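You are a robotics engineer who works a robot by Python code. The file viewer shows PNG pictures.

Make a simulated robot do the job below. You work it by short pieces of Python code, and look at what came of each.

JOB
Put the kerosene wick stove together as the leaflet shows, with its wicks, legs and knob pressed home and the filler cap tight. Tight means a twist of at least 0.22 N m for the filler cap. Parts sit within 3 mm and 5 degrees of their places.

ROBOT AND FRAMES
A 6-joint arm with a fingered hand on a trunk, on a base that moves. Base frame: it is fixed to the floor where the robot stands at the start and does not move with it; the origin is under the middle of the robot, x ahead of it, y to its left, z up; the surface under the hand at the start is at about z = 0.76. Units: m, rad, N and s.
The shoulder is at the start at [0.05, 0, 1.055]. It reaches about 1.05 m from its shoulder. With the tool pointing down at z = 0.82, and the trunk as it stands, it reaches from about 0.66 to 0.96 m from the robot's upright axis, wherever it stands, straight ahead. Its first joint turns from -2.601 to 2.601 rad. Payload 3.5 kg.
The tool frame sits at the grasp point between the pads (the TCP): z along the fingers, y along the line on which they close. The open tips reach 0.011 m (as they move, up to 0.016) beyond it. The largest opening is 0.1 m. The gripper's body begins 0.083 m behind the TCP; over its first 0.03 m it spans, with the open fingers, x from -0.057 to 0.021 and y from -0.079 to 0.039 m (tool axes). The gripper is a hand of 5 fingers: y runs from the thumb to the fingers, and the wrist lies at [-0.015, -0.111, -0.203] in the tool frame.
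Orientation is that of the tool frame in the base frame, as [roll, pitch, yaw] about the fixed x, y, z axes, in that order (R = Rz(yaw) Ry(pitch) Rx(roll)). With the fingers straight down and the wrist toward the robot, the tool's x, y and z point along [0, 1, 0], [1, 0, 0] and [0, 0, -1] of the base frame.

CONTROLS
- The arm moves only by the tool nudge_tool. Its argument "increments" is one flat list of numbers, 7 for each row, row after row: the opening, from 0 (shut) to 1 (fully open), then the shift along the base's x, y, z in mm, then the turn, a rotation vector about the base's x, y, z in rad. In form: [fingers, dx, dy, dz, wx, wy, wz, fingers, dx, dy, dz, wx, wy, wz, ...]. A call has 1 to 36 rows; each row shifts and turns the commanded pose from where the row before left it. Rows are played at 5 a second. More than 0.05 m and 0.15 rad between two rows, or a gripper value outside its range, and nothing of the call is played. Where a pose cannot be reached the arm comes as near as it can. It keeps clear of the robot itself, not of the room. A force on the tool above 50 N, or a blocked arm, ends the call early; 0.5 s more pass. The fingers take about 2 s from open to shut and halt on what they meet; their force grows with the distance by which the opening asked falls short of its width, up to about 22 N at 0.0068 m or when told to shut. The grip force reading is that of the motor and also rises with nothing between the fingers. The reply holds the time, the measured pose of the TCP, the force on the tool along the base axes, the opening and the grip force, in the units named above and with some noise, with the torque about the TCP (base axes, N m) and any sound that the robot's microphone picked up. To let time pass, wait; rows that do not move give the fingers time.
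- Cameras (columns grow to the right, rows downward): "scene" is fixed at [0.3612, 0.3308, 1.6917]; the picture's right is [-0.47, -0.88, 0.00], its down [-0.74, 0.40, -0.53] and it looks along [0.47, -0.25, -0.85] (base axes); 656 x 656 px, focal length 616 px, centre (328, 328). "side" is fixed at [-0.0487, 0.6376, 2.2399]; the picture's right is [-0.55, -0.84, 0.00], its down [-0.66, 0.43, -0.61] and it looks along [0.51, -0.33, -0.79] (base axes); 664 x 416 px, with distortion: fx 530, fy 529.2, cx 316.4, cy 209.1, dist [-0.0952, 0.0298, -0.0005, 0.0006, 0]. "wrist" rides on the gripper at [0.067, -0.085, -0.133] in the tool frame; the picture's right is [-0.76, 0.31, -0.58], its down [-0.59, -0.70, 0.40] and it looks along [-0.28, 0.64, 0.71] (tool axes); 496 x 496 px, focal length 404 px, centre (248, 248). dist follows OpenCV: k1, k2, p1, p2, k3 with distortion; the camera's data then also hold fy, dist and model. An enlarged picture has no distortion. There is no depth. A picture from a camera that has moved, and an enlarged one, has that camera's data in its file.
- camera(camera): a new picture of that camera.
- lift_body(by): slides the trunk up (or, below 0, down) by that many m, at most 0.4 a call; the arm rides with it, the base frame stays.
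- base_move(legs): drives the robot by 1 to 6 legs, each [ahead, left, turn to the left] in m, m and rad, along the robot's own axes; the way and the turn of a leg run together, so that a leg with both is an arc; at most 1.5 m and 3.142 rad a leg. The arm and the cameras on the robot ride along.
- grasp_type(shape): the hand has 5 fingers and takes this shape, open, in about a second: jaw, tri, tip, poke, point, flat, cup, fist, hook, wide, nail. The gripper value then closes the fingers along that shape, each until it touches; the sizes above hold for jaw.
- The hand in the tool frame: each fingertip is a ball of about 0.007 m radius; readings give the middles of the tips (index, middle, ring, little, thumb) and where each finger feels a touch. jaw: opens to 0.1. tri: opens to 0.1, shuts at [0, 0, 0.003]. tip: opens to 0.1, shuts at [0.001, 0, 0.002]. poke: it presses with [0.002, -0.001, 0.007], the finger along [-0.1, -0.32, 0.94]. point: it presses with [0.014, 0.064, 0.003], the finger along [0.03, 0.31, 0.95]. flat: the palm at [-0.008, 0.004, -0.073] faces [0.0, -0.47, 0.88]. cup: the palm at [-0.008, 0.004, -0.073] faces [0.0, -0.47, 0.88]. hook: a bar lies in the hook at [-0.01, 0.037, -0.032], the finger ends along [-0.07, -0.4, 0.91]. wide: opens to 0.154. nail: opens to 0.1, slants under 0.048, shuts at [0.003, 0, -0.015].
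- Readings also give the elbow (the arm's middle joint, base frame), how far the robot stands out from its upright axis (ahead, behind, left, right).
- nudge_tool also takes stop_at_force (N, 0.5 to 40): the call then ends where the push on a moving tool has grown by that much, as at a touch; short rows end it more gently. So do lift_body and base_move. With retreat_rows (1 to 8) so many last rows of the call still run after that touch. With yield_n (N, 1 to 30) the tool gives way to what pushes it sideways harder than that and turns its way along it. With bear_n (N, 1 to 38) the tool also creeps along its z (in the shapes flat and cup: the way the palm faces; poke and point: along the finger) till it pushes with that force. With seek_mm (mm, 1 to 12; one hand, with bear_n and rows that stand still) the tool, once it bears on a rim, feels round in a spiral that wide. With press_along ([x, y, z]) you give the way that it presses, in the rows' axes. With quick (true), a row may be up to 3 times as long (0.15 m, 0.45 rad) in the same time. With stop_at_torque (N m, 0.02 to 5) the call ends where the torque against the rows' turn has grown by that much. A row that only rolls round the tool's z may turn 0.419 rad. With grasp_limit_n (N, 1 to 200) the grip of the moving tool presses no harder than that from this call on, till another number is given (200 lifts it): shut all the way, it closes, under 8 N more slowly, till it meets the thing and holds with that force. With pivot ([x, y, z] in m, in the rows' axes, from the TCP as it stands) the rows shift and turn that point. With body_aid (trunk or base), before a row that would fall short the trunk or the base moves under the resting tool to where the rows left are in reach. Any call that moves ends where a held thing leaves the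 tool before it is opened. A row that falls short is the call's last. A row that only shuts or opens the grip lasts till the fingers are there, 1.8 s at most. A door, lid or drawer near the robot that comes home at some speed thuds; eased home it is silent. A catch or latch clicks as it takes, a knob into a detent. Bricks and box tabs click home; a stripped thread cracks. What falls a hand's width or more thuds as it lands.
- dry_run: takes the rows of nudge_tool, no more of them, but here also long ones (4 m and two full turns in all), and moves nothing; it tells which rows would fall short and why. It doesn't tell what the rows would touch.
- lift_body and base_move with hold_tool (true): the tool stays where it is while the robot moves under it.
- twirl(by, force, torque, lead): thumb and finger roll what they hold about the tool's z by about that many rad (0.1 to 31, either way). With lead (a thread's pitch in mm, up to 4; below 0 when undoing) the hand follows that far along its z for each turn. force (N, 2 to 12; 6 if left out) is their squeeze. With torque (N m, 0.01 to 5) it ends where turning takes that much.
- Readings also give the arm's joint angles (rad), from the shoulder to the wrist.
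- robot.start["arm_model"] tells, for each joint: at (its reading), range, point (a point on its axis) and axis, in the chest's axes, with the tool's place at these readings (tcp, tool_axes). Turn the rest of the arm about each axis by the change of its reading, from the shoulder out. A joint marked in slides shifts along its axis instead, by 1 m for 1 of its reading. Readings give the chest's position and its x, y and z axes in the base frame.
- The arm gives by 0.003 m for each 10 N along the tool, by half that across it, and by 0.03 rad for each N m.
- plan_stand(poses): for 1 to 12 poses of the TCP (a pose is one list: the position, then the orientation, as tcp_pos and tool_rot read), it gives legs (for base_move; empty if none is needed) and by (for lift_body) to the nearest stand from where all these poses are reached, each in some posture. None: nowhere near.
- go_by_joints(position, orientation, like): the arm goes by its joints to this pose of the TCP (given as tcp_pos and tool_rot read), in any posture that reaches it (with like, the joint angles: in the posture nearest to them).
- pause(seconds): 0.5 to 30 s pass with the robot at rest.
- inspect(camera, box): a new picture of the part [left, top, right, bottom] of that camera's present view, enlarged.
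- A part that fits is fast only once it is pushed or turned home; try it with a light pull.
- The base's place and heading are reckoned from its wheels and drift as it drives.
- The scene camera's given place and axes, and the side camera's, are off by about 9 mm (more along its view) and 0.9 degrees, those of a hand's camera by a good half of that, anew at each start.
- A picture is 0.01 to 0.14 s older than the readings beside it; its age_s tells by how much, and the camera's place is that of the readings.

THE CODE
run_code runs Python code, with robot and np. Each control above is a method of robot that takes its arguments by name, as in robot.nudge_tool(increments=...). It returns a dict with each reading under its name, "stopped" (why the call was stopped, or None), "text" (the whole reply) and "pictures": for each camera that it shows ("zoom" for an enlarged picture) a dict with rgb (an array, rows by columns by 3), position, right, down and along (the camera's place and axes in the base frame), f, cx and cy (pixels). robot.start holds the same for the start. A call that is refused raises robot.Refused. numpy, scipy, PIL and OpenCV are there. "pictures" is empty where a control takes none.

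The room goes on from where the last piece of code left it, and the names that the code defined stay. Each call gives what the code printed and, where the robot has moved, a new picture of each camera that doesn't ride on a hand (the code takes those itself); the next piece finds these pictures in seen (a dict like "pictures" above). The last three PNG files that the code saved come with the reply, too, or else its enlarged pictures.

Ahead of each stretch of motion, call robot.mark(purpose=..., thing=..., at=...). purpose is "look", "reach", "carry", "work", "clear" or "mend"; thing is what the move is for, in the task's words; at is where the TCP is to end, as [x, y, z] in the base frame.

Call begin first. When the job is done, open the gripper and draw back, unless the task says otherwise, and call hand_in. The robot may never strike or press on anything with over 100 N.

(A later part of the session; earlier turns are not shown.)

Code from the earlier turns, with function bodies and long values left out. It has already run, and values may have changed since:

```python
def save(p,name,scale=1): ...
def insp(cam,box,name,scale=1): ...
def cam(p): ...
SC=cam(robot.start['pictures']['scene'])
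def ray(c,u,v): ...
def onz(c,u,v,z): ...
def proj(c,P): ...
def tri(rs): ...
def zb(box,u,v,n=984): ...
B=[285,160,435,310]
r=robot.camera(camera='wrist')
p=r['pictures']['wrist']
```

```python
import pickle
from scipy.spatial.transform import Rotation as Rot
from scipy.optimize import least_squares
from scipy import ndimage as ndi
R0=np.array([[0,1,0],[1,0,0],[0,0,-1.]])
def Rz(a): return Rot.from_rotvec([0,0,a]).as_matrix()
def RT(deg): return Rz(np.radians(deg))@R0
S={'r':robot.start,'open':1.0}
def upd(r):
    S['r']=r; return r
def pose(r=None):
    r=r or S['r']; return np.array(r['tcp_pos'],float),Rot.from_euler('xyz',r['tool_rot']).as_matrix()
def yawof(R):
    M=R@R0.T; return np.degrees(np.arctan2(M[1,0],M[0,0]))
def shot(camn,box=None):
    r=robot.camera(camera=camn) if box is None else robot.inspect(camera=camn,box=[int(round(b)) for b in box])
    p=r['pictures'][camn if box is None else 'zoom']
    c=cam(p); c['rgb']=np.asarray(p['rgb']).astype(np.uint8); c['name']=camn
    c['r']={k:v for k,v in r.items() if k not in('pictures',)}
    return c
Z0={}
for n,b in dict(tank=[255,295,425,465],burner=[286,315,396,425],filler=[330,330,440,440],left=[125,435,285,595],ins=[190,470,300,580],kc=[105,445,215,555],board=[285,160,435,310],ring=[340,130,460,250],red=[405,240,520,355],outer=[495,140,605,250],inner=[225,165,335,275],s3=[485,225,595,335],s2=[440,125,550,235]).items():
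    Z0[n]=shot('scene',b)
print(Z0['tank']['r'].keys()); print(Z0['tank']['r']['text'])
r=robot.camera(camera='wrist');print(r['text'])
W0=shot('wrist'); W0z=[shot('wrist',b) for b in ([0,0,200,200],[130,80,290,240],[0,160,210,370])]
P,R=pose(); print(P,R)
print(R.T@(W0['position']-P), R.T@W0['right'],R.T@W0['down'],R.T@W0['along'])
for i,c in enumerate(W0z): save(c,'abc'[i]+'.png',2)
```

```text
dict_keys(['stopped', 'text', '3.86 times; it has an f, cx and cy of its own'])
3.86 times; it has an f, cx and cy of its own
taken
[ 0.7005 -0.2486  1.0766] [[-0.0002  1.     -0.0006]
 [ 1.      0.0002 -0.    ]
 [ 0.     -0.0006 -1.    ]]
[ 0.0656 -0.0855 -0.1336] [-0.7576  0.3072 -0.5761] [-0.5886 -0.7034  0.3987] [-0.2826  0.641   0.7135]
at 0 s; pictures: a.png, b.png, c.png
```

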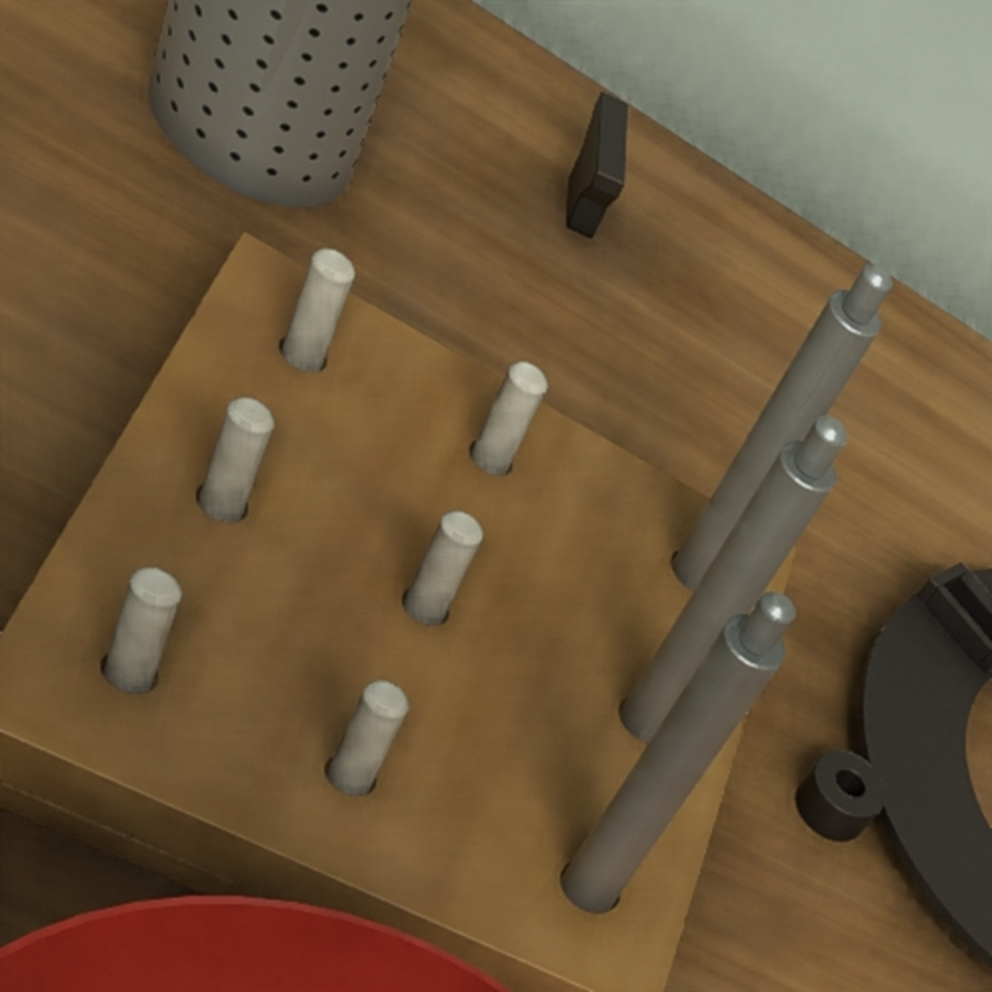

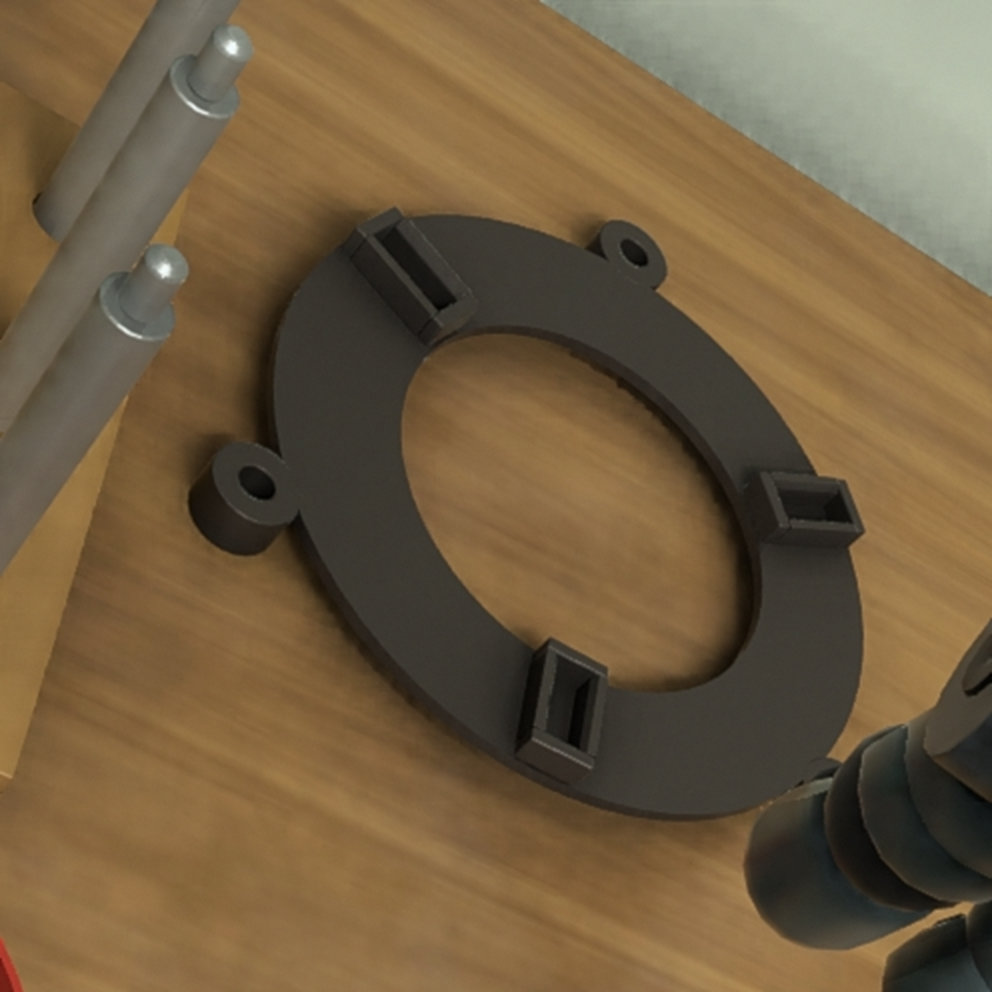

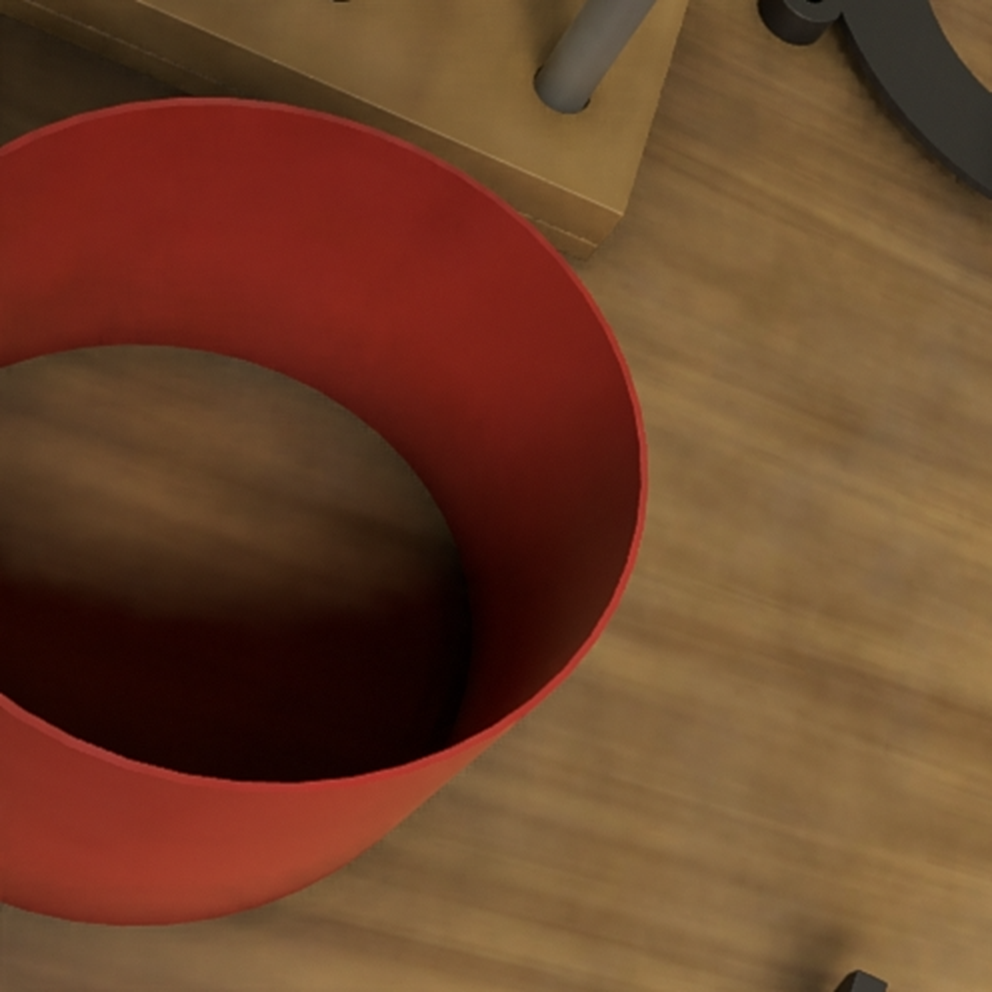

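```python
for i in range(5):
    c=shot('wrist'); print(c['position'],c['along'],c['right'])
print([ (c['position'],c['f'],c['cx'],c['cy']) for c in W0z])
def rows_to(P0,Ra,P1,Rb,o):
    w=Rot.from_matrix(Rb@Ra.T).as_rotvec()
    return [o,*((np.array(P1)-P0)*1000),*w]
P,R=pose()
for tgt,y in [((0.581,0.342,0.775),0),((0.581,0.342,0.775),30),((0.674,0.058,0.83),0),((0.674,0.058,0.83),-30),((0.674,0.058,0.83),60),((0.674,0.058,0.83),120),((0.674,0.058,0.83),-120),((0.674,0.058,0.83),170),((0.674,0.058,0.83),-170),((0.98,0.0,0.81),0),((1.0,0.0,0.81),0),((0.674,0.058,1.0),0)]:
    r=robot.dry_run(increments=rows_to(P,R,tgt,RT(y),1.0))
    print(tgt,y,r['text'][:400])
```

```text
[ 0.6151 -0.183   1.2103] [ 0.6406 -0.2825 -0.7139] [ 0.3077 -0.7575  0.5759]
[ 0.6151 -0.183   1.2103] [ 0.6406 -0.2825 -0.7139] [ 0.3077 -0.7575  0.5759]
[ 0.6151 -0.183   1.2103] [ 0.6406 -0.2825 -0.7139] [ 0.3077 -0.7575  0.5759]
[ 0.6151 -0.183   1.2103] [ 0.6406 -0.2825 -0.7139] [ 0.3077 -0.7575  0.5759]
[ 0.6151 -0.183   1.2103] [ 0.6406 -0.2825 -0.7139] [ 0.3077 -0.7575  0.5759]
[(array([ 0.6151, -0.183 ,  1.2103]), 1003.0, 615.0, 615.0), (array([ 0.6151, -0.183 ,  1.2103]), 1253.8, 365.8, 520.8), (array([ 0.6151, -0.183 ,  1.2103]), 955.3, 585.8, 207.8)]
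(0.581, 0.342, 0.775) 0 would fall short: row 1 (row 1: joint 3 at its end (1 is at the shoulder); short by 0.312 m and 0.0 rad; another posture of the arm reaches the last pose; with body_aid the robot looks for a place from which the rows are in reach)
fingertips at the last pose, as now bent (base frame): [[0.636, 0.348, 0.776], [0.638, 0.331, 0.772], [0.637, 0.314, 0.776], [0.633, 0.299, 0.797], [0.523, 0.342, 0.773]
(0.581, 0.342, 0.775) 30 would fall short: row 1 (row 1: joint 3 at its end (1 is at the shoulder); short by 0.229 m and 0.192 rad; another posture of the arm reaches the last pose; with body_aid the robot looks for a place from which the rows are in reach)
fingertips at the last pose, as now bent (base frame): [[0.625, 0.374, 0.776], [0.635, 0.361, 0.772], [0.644, 0.346, 0.776], [0.648, 0.331, 0.797], [0.53, 0.313, 0.773
(0.674, 0.058, 0.83) 0 every row is in reach
fingertips at the last pose, as now bent (base frame): [[0.729, 0.064, 0.831], [0.731, 0.047, 0.827], [0.73, 0.03, 0.831], [0.726, 0.015, 0.852], [0.616, 0.058, 0.828]]
(0.674, 0.058, 0.83) -30 every row is in reach
fingertips at the last pose, as now bent (base frame): [[0.724, 0.035, 0.831], [0.717, 0.02, 0.827], [0.709, 0.005, 0.831], [0.698, -0.006, 0.852], [0.623, 0.087, 0.828]]
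(0.674, 0.058, 0.83) 60 every row is in reach
fingertips at the last pose, as now bent (base frame): [[0.696, 0.108, 0.831], [0.712, 0.102, 0.827], [0.726, 0.093, 0.831], [0.737, 0.082, 0.852], [0.644, 0.007, 0.828]]
(0.674, 0.058, 0.83) 120 would fall short: row 1 (row 1: the arm would meet the robot's body; short by 0.227 m and 1.204 rad; another posture of the arm reaches the last pose; with body_aid the robot looks for a place from which the rows are in reach)
fingertips at the last pose, as now bent (base frame): [[0.641, 0.102, 0.831], [0.655, 0.113, 0.827], [0.669, 0.121, 0.831], [0.684, 0.125, 0.852], [0.702, 0.007, 0.828]]
(0.674, 0.058, 0.83) -120 every row is in reach
fingertips at the last pose, as now bent (base frame): [[0.651, 0.007, 0.831], [0.635, 0.014, 0.827], [0.621, 0.022, 0.831], [0.61, 0.033, 0.852], [0.703, 0.108, 0.828]]
(0.674, 0.058, 0.83) 170 would fall short: row 1 (row 1: the arm would meet the robot's body; short by 0.289 m and 2.182 rad; the last pose is in reach with the trunk moved by 0.15 m; with body_aid the robot looks for a place from which the rows are in reach)
fingertips at the last pose, as now bent (base frame): [[0.618, 0.061, 0.831], [0.619, 0.078, 0.827], [0.622, 0.095, 0.831], [0.629, 0.109, 0.852], [0.731, 0.048, 0.
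(0.674, 0.058, 0.83) -170 would fall short: row 1 (row 1: joint 5 at its end (1 is at the shoulder); short by 0.11 m and 0.838 rad; no clear posture reaches the last pose from here; it does with the base 0.071 m ahead and 0.071 to the left and the trunk moved by 0.15; it does with the tool turned by [-0.297, -0.436, 0.0] rad about the base axes; with body_aid the robot looks for a place from which the rows are in reach)
fi
(0.98, 0.0, 0.81) 0 every row is in reach
fingertips at the last pose, as now bent (base frame): [[1.035, 0.006, 0.811], [1.037, -0.011, 0.807], [1.036, -0.028, 0.811], [1.032, -0.043, 0.832], [0.922, 0.0, 0.808]]
(1.0, 0.0, 0.81) 0 would fall short: row 1 (row 1: joint 3 at its end (1 is at the shoulder); short by 0.035 m and 0.0 rad; no clear posture reaches the last pose from here; it does with the base 0.1 m ahead and 0.0 to the left; with body_aid the robot looks for a place from which the rows are in reach)
fingertips at the last pose, as now bent (base frame): [[1.055, 0.006, 0.811], [1.057, -0.011, 0.807], [1.056, -0.
(0.674, 0.058, 1.0) 0 every row is in reach
fingertips at the last pose, as now bent (base frame): [[0.729, 0.064, 1.001], [0.731, 0.047, 0.997], [0.73, 0.03, 1.001], [0.726, 0.015, 1.022], [0.616, 0.058, 0.998]]
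at 0 s; pictures: scene, side
```

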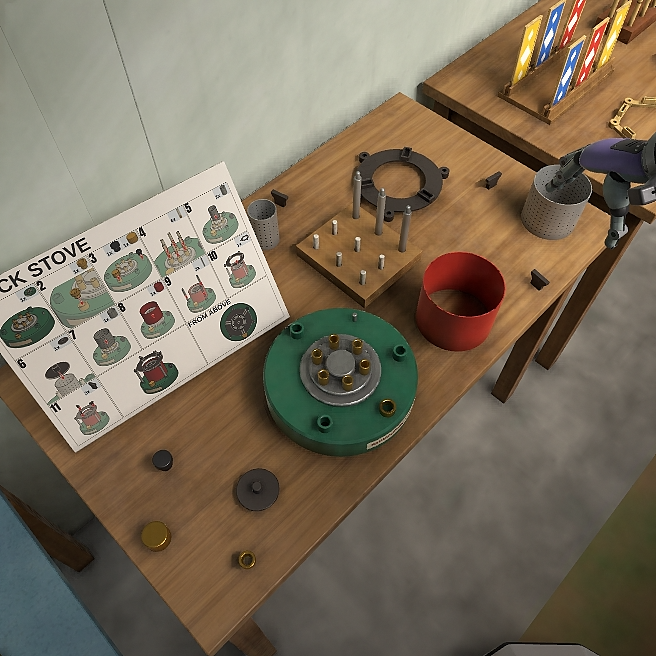

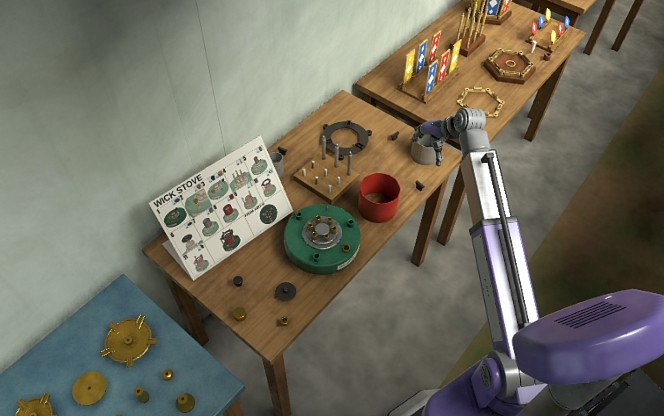

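```python
AM=robot.start['arm_model']
q_at=np.array(AM['at']);q_rng=np.array(AM['range']);q_pt=np.array(AM['point']);q_ax=np.array(AM['axis'])
T_tcp=np.array(AM['tcp']);T_R=np.array(AM['tool_axes']).T
def fk(q):
    P=T_tcp.copy();R=T_R.copy()
    for j in range(6,-1,-1):
        d=q[j]-q_at[j]
        if j==2: continue
        if AM['slides'][j]: P=P+q_ax[j]*d
        else:
            M=Rot.from_rotvec(q_ax[j]/np.linalg.norm(q_ax[j])*d).as_matrix();P=q_pt[j]+M@(P-q_pt[j]);R=M@R
    return P,R
def ik(P,R,q0=None,base=None,cz=None):
    r=S['r']
    if base is None: base=r['robot x, y, heading']
    cz=cz or r['chest position'][2]
    B=Rz(base[2]);Pl=B.T@(np.array(P)-np.array([base[0],base[1],cz]));Rl=B.T@R
    q0=np.array(r['joint angles'] if q0 is None else q0,float);ix=[0,1,3,4,5,6]
    def f(x):
        q=q0.copy();q[ix]=x;p,rr=fk(q);return np.r_[(p-Pl)*5,Rot.from_matrix(rr@Rl.T).as_rotvec()]
    s=least_squares(f,q0[ix]);q=q0.copy();q[ix]=s.x;return q
def path_rows(wps,o0=None,v=0.20,w=0.6,blend=0.04,start=None,acc=0.5,vend=0.0):
    """wps: list of (pos,R or yaw deg,opening). Smooth path, eased; returns rows"""
    P0,Ra=start or pose(); o0=S['open'] if o0 is None else o0
    pts=[np.r_[P0,0,0,0,o0]]; Rprev=Ra; Rs=[Ra]
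    Ps=[P0];Os=[o0]
    for p,Rr,o in wps:
        Rr=Rs[-1] if Rr is None else (RT(Rr) if np.isscalar(Rr) else Rr)
        Ps.append(np.array(p,float));Rs.append(Rr);Os.append(Os[-1] if o is None else o)
    L=[max(np.linalg.norm(Ps[i+1]-Ps[i]),np.linalg.norm(Rot.from_matrix(Rs[i+1]@Rs[i].T).as_rotvec())*v/w,1e-5) for i in range(len(wps))]
    cs=np.r_[0,np.cumsum(L)]
    def lin(s):
        s=min(max(s,0),cs[-1]);i=min(np.searchsorted(cs,s,side='right')-1,len(L)-1);t=(s-cs[i])/L[i]
        return Ps[i]+(Ps[i+1]-Ps[i])*t, Rot.from_rotvec(Rot.from_matrix(Rs[i+1]@Rs[i].T).as_rotvec()*t).as_matrix()@Rs[i], Os[i]+(Os[i+1]-Os[i])*t
    def at(s):
        for i in range(1,len(L)):
            b=min(blend,L[i-1]*(0.5 if i>1 else 0.6),L[i]*(0.5 if i<len(L)-1 else 0.6))
            if abs(s-cs[i])<b:
                t=(s-cs[i]+b)/(2*b);A=lin(cs[i]-b);C=lin(cs[i]+b)
                p=(1-t)**2*A[0]+2*t*(1-t)*Ps[i]+t*t*C[0]
                l=lin(s);return p,l[1],l[2]
        return lin(s)
    T=cs[-1]; ta=min(v/acc,np.sqrt(T/acc)); vm=acc*ta; tt=T/vm+ta
    n=max(1,int(np.ceil(tt/0.2)))
    def sof(t):
        if t<ta: return .5*acc*t*t
        if t>tt-ta: return T-.5*acc*(tt-t)**2
        return .5*acc*ta*ta+vm*(t-ta)
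    rows=[];pp,rp=P0,Ra
    for k in range(1,n+1):
        p,rr,o=at(sof(tt*k/n))
        rows.append([float(np.clip(o,0,1)),*((p-pp)*1000),*Rot.from_matrix(rr@rp.T).as_rotvec()]);pp,rp=p,rr
    return rows
def brief(r):
    P,R=pose(r)
    tilt=Rot.from_matrix(R@RT(yawof(R)).T).as_rotvec()
    print('t',r['clock'],'P',P,'yaw %.1f'%yawof(R),'tilt',np.degrees(tilt[:2]).round(2),'F',r['ft_force'],'T',r['wrist_torque'],'gap',r['finger_gap'],'g',r['grasp_force'],'stop',r['stopped'])
    known=('clock','tcp_pos','tool_rot','ft_force','wrist_torque','finger_gap','grasp_force','shape','fingertips','joint angles','elbow','trunk travel','robot x, y','stands out','chest ')
    for l in r['text'].split('\n'):
        if not l.startswith(known): print('   |',l)
def play(rows,quiet=False,**kw):
    rows=[[float(x) for x in r] for r in rows]
    for i in range(0,len(rows),36):
        r=upd(robot.nudge_tool(increments=[x for rr in rows[i:i+36] for x in rr],**kw))
        S['open']=rows[min(i+35,len(rows)-1)][0]
        if r['stopped']: break
    if not quiet: brief(r)
    return r
def dry(rows):
    r=robot.dry_run(increments=[float(x) for rr in rows[:36] for x in rr]); t=r['text'].split('\n')[0]; return t
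def go(wps,check=True,kw={},**k):
    rows=path_rows(wps,**k)
    if check:
        t=dry(rows)
        if not t.startswith('every row'): print('DRY:',t); raise RuntimeError(t)
    return play(rows,**kw)
for tgt,y in [((0.581,0.342,0.775),0),((0.581,0.342,0.775),30),((0.674,0.058,0.83),0),((0.674,0.058,0.83),-30),((0.68,0.05,0.99),0),((0.64,0.24,0.92),0)]:
    print(tgt,y,ik(tgt,RT(y)))
robot.mark(purpose='reach',thing='brass filler insert',at=[0.581,0.342,0.775])
r=upd(robot.grasp_type(shape='tri')); print(r['text'])
r=go([((0.71,-0.10,1.05),0,0.8),((0.685,0.05,0.99),0,0.6)])
print(r['fingertips'],r['pictures'].keys())
W1=shot('wrist'); save(W1,'a.png',2)
```

```text
(0.581, 0.342, 0.775) 0 [-0.6581  1.4291  0.      0.0604 -0.4711 -0.9482  0.844 ]
(0.581, 0.342, 0.775) 30 [-0.5507  1.4258  0.      0.0484 -0.0245 -0.7809  0.041 ]
(0.674, 0.058, 0.83) 0 [-0.0833  1.5294  0.      0.038  -0.0662 -0.8871  0.1102]
(0.674, 0.058, 0.83) -30 [-0.19    1.5306  0.      0.0532 -0.4685 -1.064   0.8479]
(0.68, 0.05, 0.99) 0 [-0.0671  1.8298  0.      0.061  -0.0448 -1.1862  0.0721]
(0.64, 0.24, 0.92) 0 [-0.4368  1.699   0.      0.0565 -0.2881 -1.1178  0.4879]
clock: 0.9
tcp_pos: [0.7004, -0.2481, 1.0768]
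tool_rot: [-3.139, 0.0, 1.571]
ft_force: [1.4, 0.1, -0.2]
wrist_torque: [0.01, -0.01, 0.0]
finger_gap: 0.1
grasp_force: 0.0
shape: tri
fingertips: [[0.0093, 0.0553, 0.0006], [-0.0094, 0.0574, 0.0038], [-0.0231, -0.0149, -0.0359], [-0.0345, -0.0141, -0.0416], [-0.0001, -0.0581, 0.0033]]
joint angles: [0.454, 1.932, 0.0, 0.161, 0.274, -1.346, -0.435]
elbow: [0.5037, -0.2219, 1.2468]
trunk travel left (down, up): [-0.55, 0.16]
robot x, y, heading: [-0.0021, -0.0012, 0.002]
stands out: [0.772, 0.31, 0.31, 0.312]
chest position: [0.0001, 0.0001, 1.0536]
chest axes: [[1.0, 0.0, -0.0007], [0.0, 1.0, 0.0], [0.0007, 0.0, 1.0]]
t 4.2 P [0.683  0.0496 0.9928] yaw 0.0 tilt [-0.    0.15] F [-0.1, 0.9, 0.2] T [0.02, 0.0, 0.0] gap 0.0604 g 0.1 stop None
   | joints allow a turn about the tool's z of: [1.745, -1.047]
[[0.009, 0.0375, 0.0045], [-0.009, 0.0369, 0.0031], [-0.024, -0.017, -0.041], [-0.0332, -0.0157, -0.0496], [-0.0005, -0.0382, 0.0032]] dict_keys([])
at 4 s; pictures: scene, side, a.png
```

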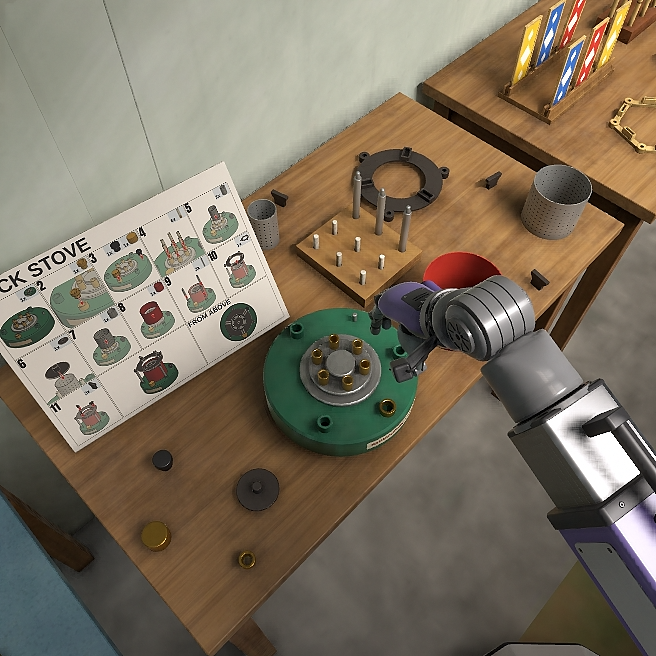

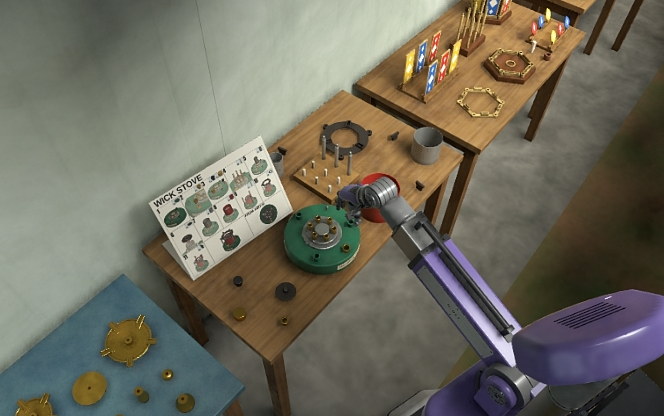

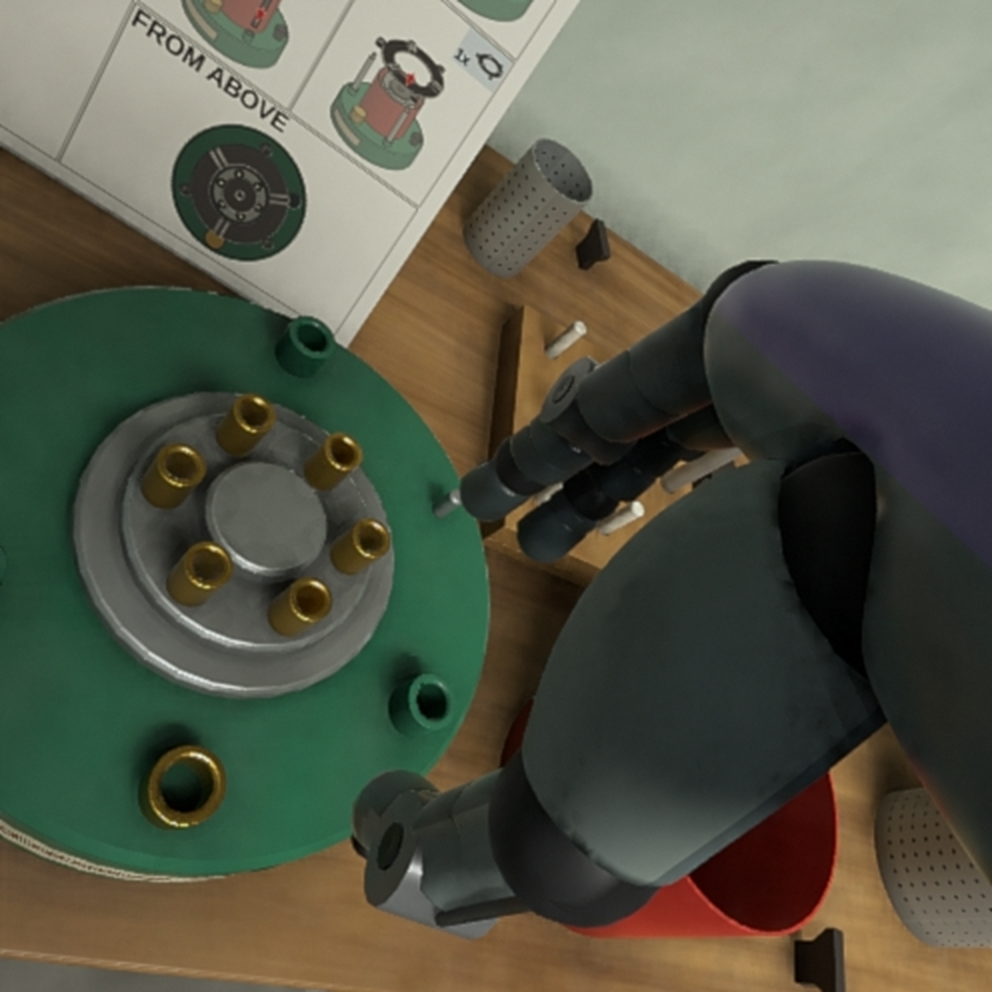

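```python
W1z=[shot('wrist',b) for b in ([30,150,230,350],[50,310,240,500-4],[210,55,340,185])]
for i,c in enumerate(W1z): save(c,'abc'[i]+'.png',2); print(c['f'],c['cx'],c['cy'],c['position'])
P,R=pose()
Rc=np.c_[W1['right'],W1['down'],W1['along']]
print(R.T@(W1['position']-P), (R.T@Rc).T)
print(fk(np.array(S['r']['joint angles']))[0]+S['r']['chest position'])
print(S['r']['text'])
```

```text
1003.0 540.6 243.0 [0.5994 0.1146 1.1258]
1055.8 516.9 -151.4 [0.5994 0.1146 1.1258]
1543.1 145.0 736.4 [0.5994 0.1146 1.1258]
[ 0.065  -0.0839 -0.1328] [[-0.7564  0.307  -0.5777]
 [-0.5897 -0.7023  0.3988]
 [-0.2832  0.6423  0.7122]]
[0.6843 0.0485 0.9932]
clock: 4.2
tcp_pos: [0.683, 0.0496, 0.9928]
tool_rot: [-3.139, 0.0, 1.571]
ft_force: [-0.1, 0.9, 0.2]
wrist_torque: [0.02, 0.0, 0.0]
finger_gap: 0.0604
grasp_force: 0.1
shape: tri
fingertips: [[0.009, 0.0375, 0.0045], [-0.009, 0.0369, 0.0031], [-0.024, -0.017, -0.041], [-0.0332, -0.0157, -0.0496], [-0.0005, -0.0382, 0.0032]]
joint angles: [-0.063, 1.834, 0.0, 0.063, -0.04, -1.19, 0.065]
elbow: [0.477, 0.0284, 1.1682]
joints allow a turn about the tool's z of: [1.745, -1.047]
trunk travel left (down, up): [-0.55, 0.16]
robot x, y, heading: [-0.0021, -0.0012, 0.002]
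stands out: [0.75, 0.31, 0.31, 0.31]
chest position: [0.0007, 0.0003, 1.0541]
chest axes: [[1.0, 0.0, -0.0007], [0.0, 1.0, -0.0007], [0.0007, 0.0007, 1.0]]
at 4 s; pictures: a.png, b.png, c.png
```

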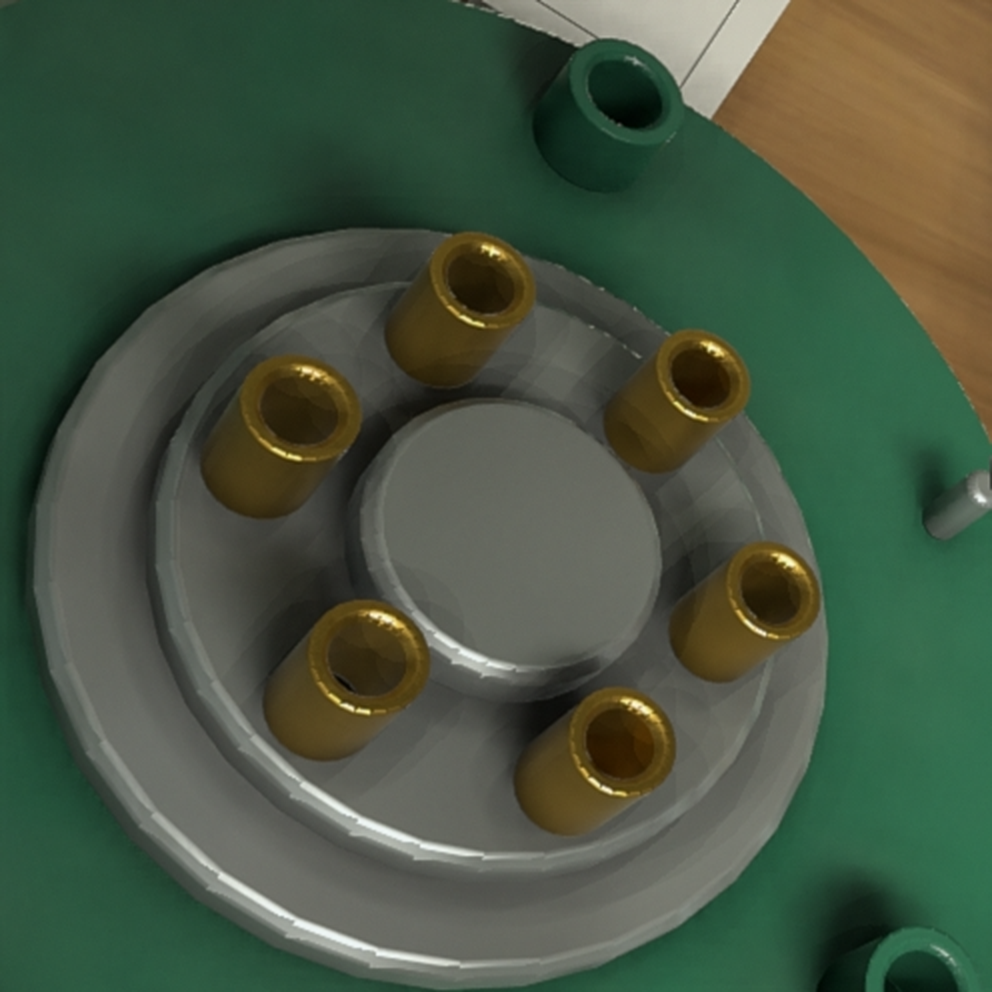

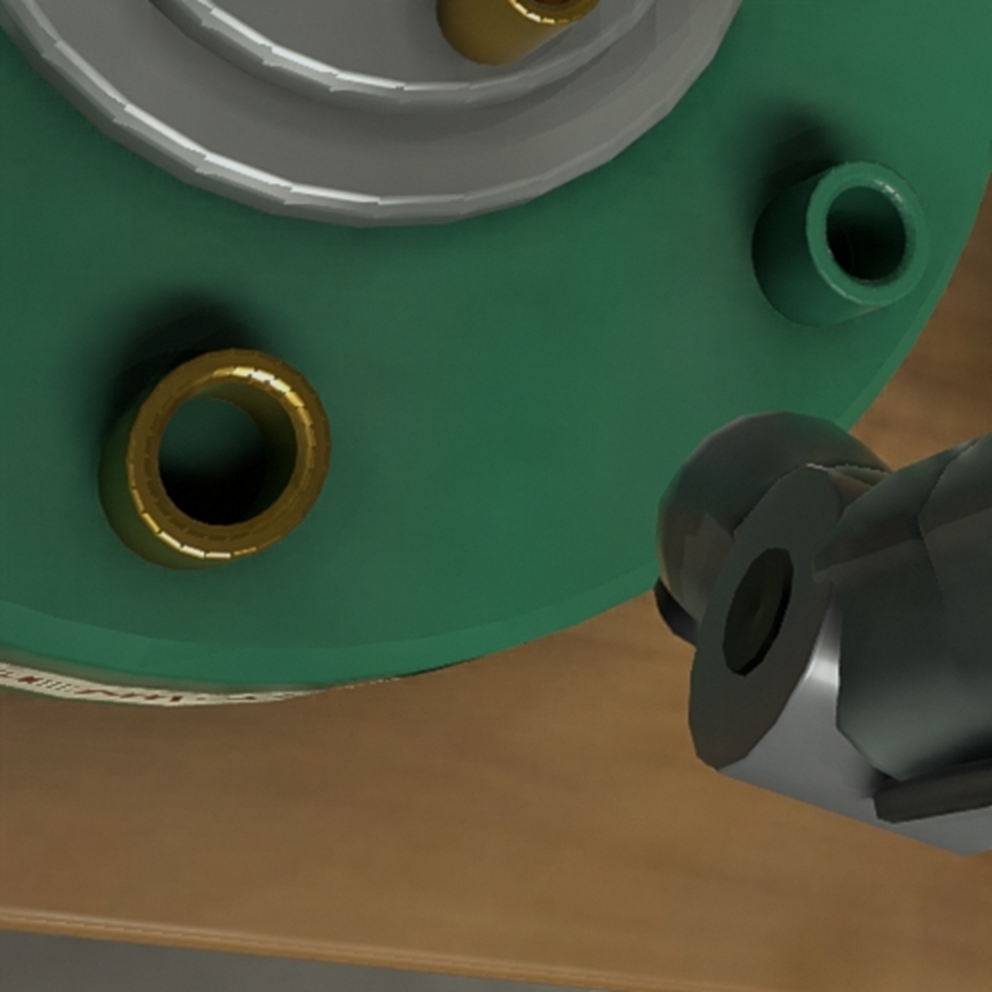

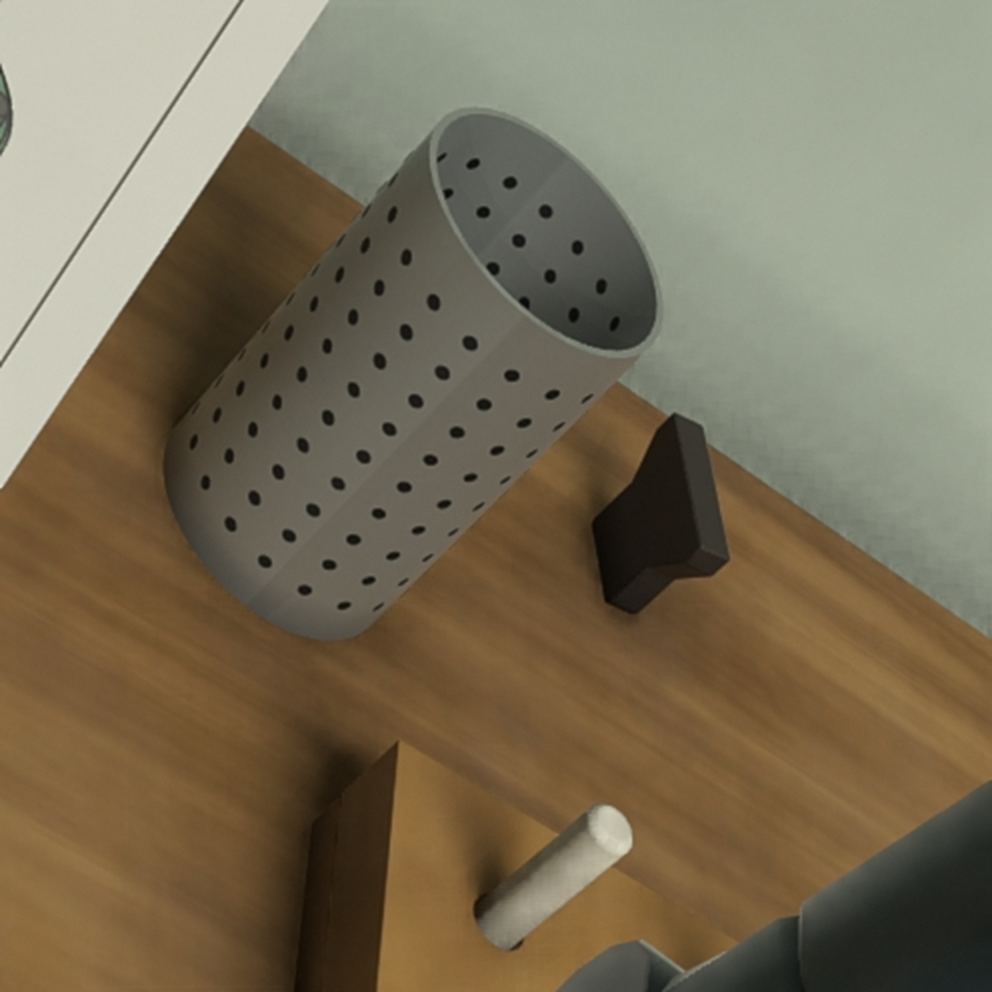

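```python
r=go([((0.665,0.21,0.96),10,0.5),((0.590,0.335,0.875),20,0.46)])
print(r['fingertips'])
W2=shot('wrist'); save(W2,'a.png',2)
P,R=pose(); print(R.T@(W2['position']-P))
```

```text
t 6.8 P [0.5922 0.3325 0.873 ] yaw 19.8 tilt [-0.22 -0.24] F [-0.2, 0.4, 0.0] T [-0.03, 0.04, 0.02] gap 0.0472 g 0.0 stop None
   | joints allow a turn about the tool's z of: [1.92, -2.269]
[[0.0082, 0.0304, 0.0043], [-0.0085, 0.0302, 0.004], [-0.0244, -0.017, -0.0397], [-0.0332, -0.0157, -0.0496], [-0.0002, -0.0306, 0.0036]]
[ 0.0672 -0.085  -0.1329]
at 7 s; pictures: scene, side, a.png
```

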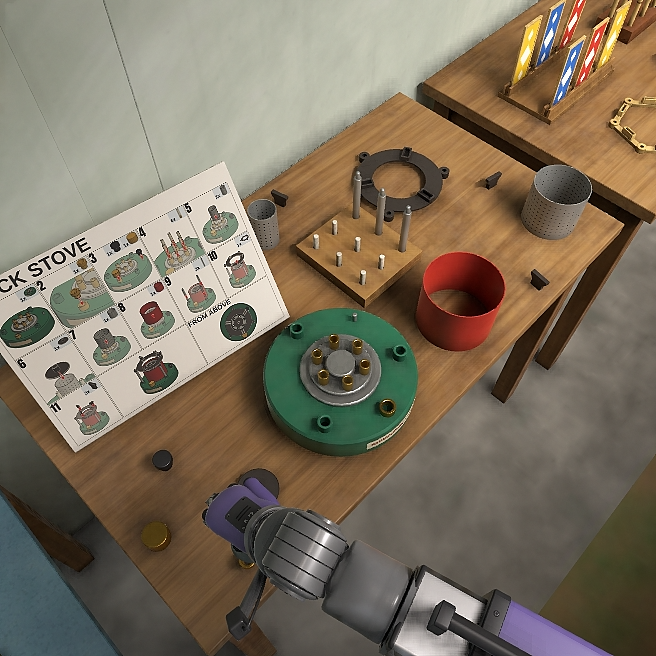

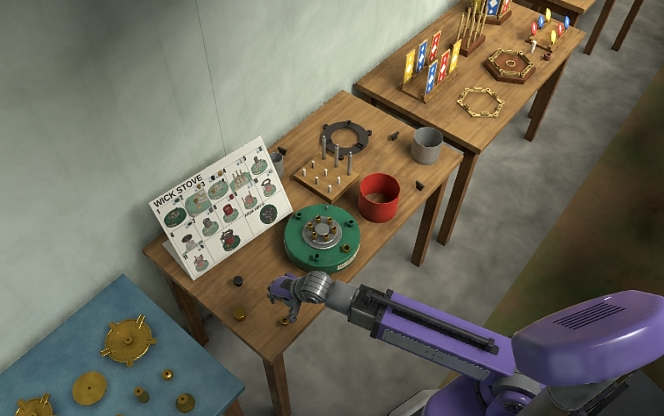

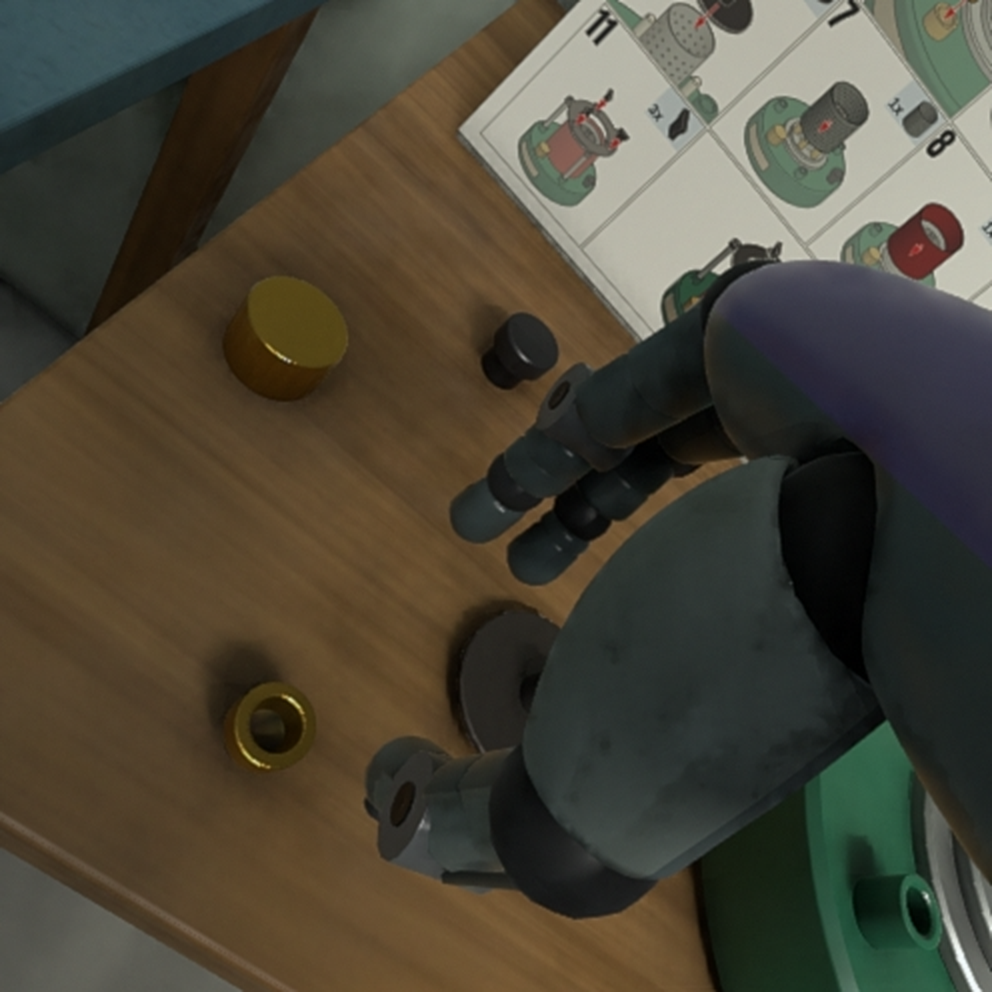

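```python
W2z=[shot('wrist',b) for b in ([95,320,180,405],[100,120,290,220],[410,410,496,496],[215,230,300,315],[165,350,250,435])]
for i,c in enumerate(W2z[:3]): save(c,'abc'[i]+'.png',2); print(c['f'],c['cx'],c['cy'],c['position'],c['rgb'].shape)
```

```text
2360.1 892.8 -420.1 [0.4889 0.3675 1.0053] (496, 496, 3)
1055.8 386.4 451.6 [0.4889 0.3675 1.0053] (496, 496, 3)
2332.6 -934.3 -934.3 [0.4889 0.3675 1.0053] (496, 496, 3)
at 7 s; pictures: a.png, b.png, c.png
```

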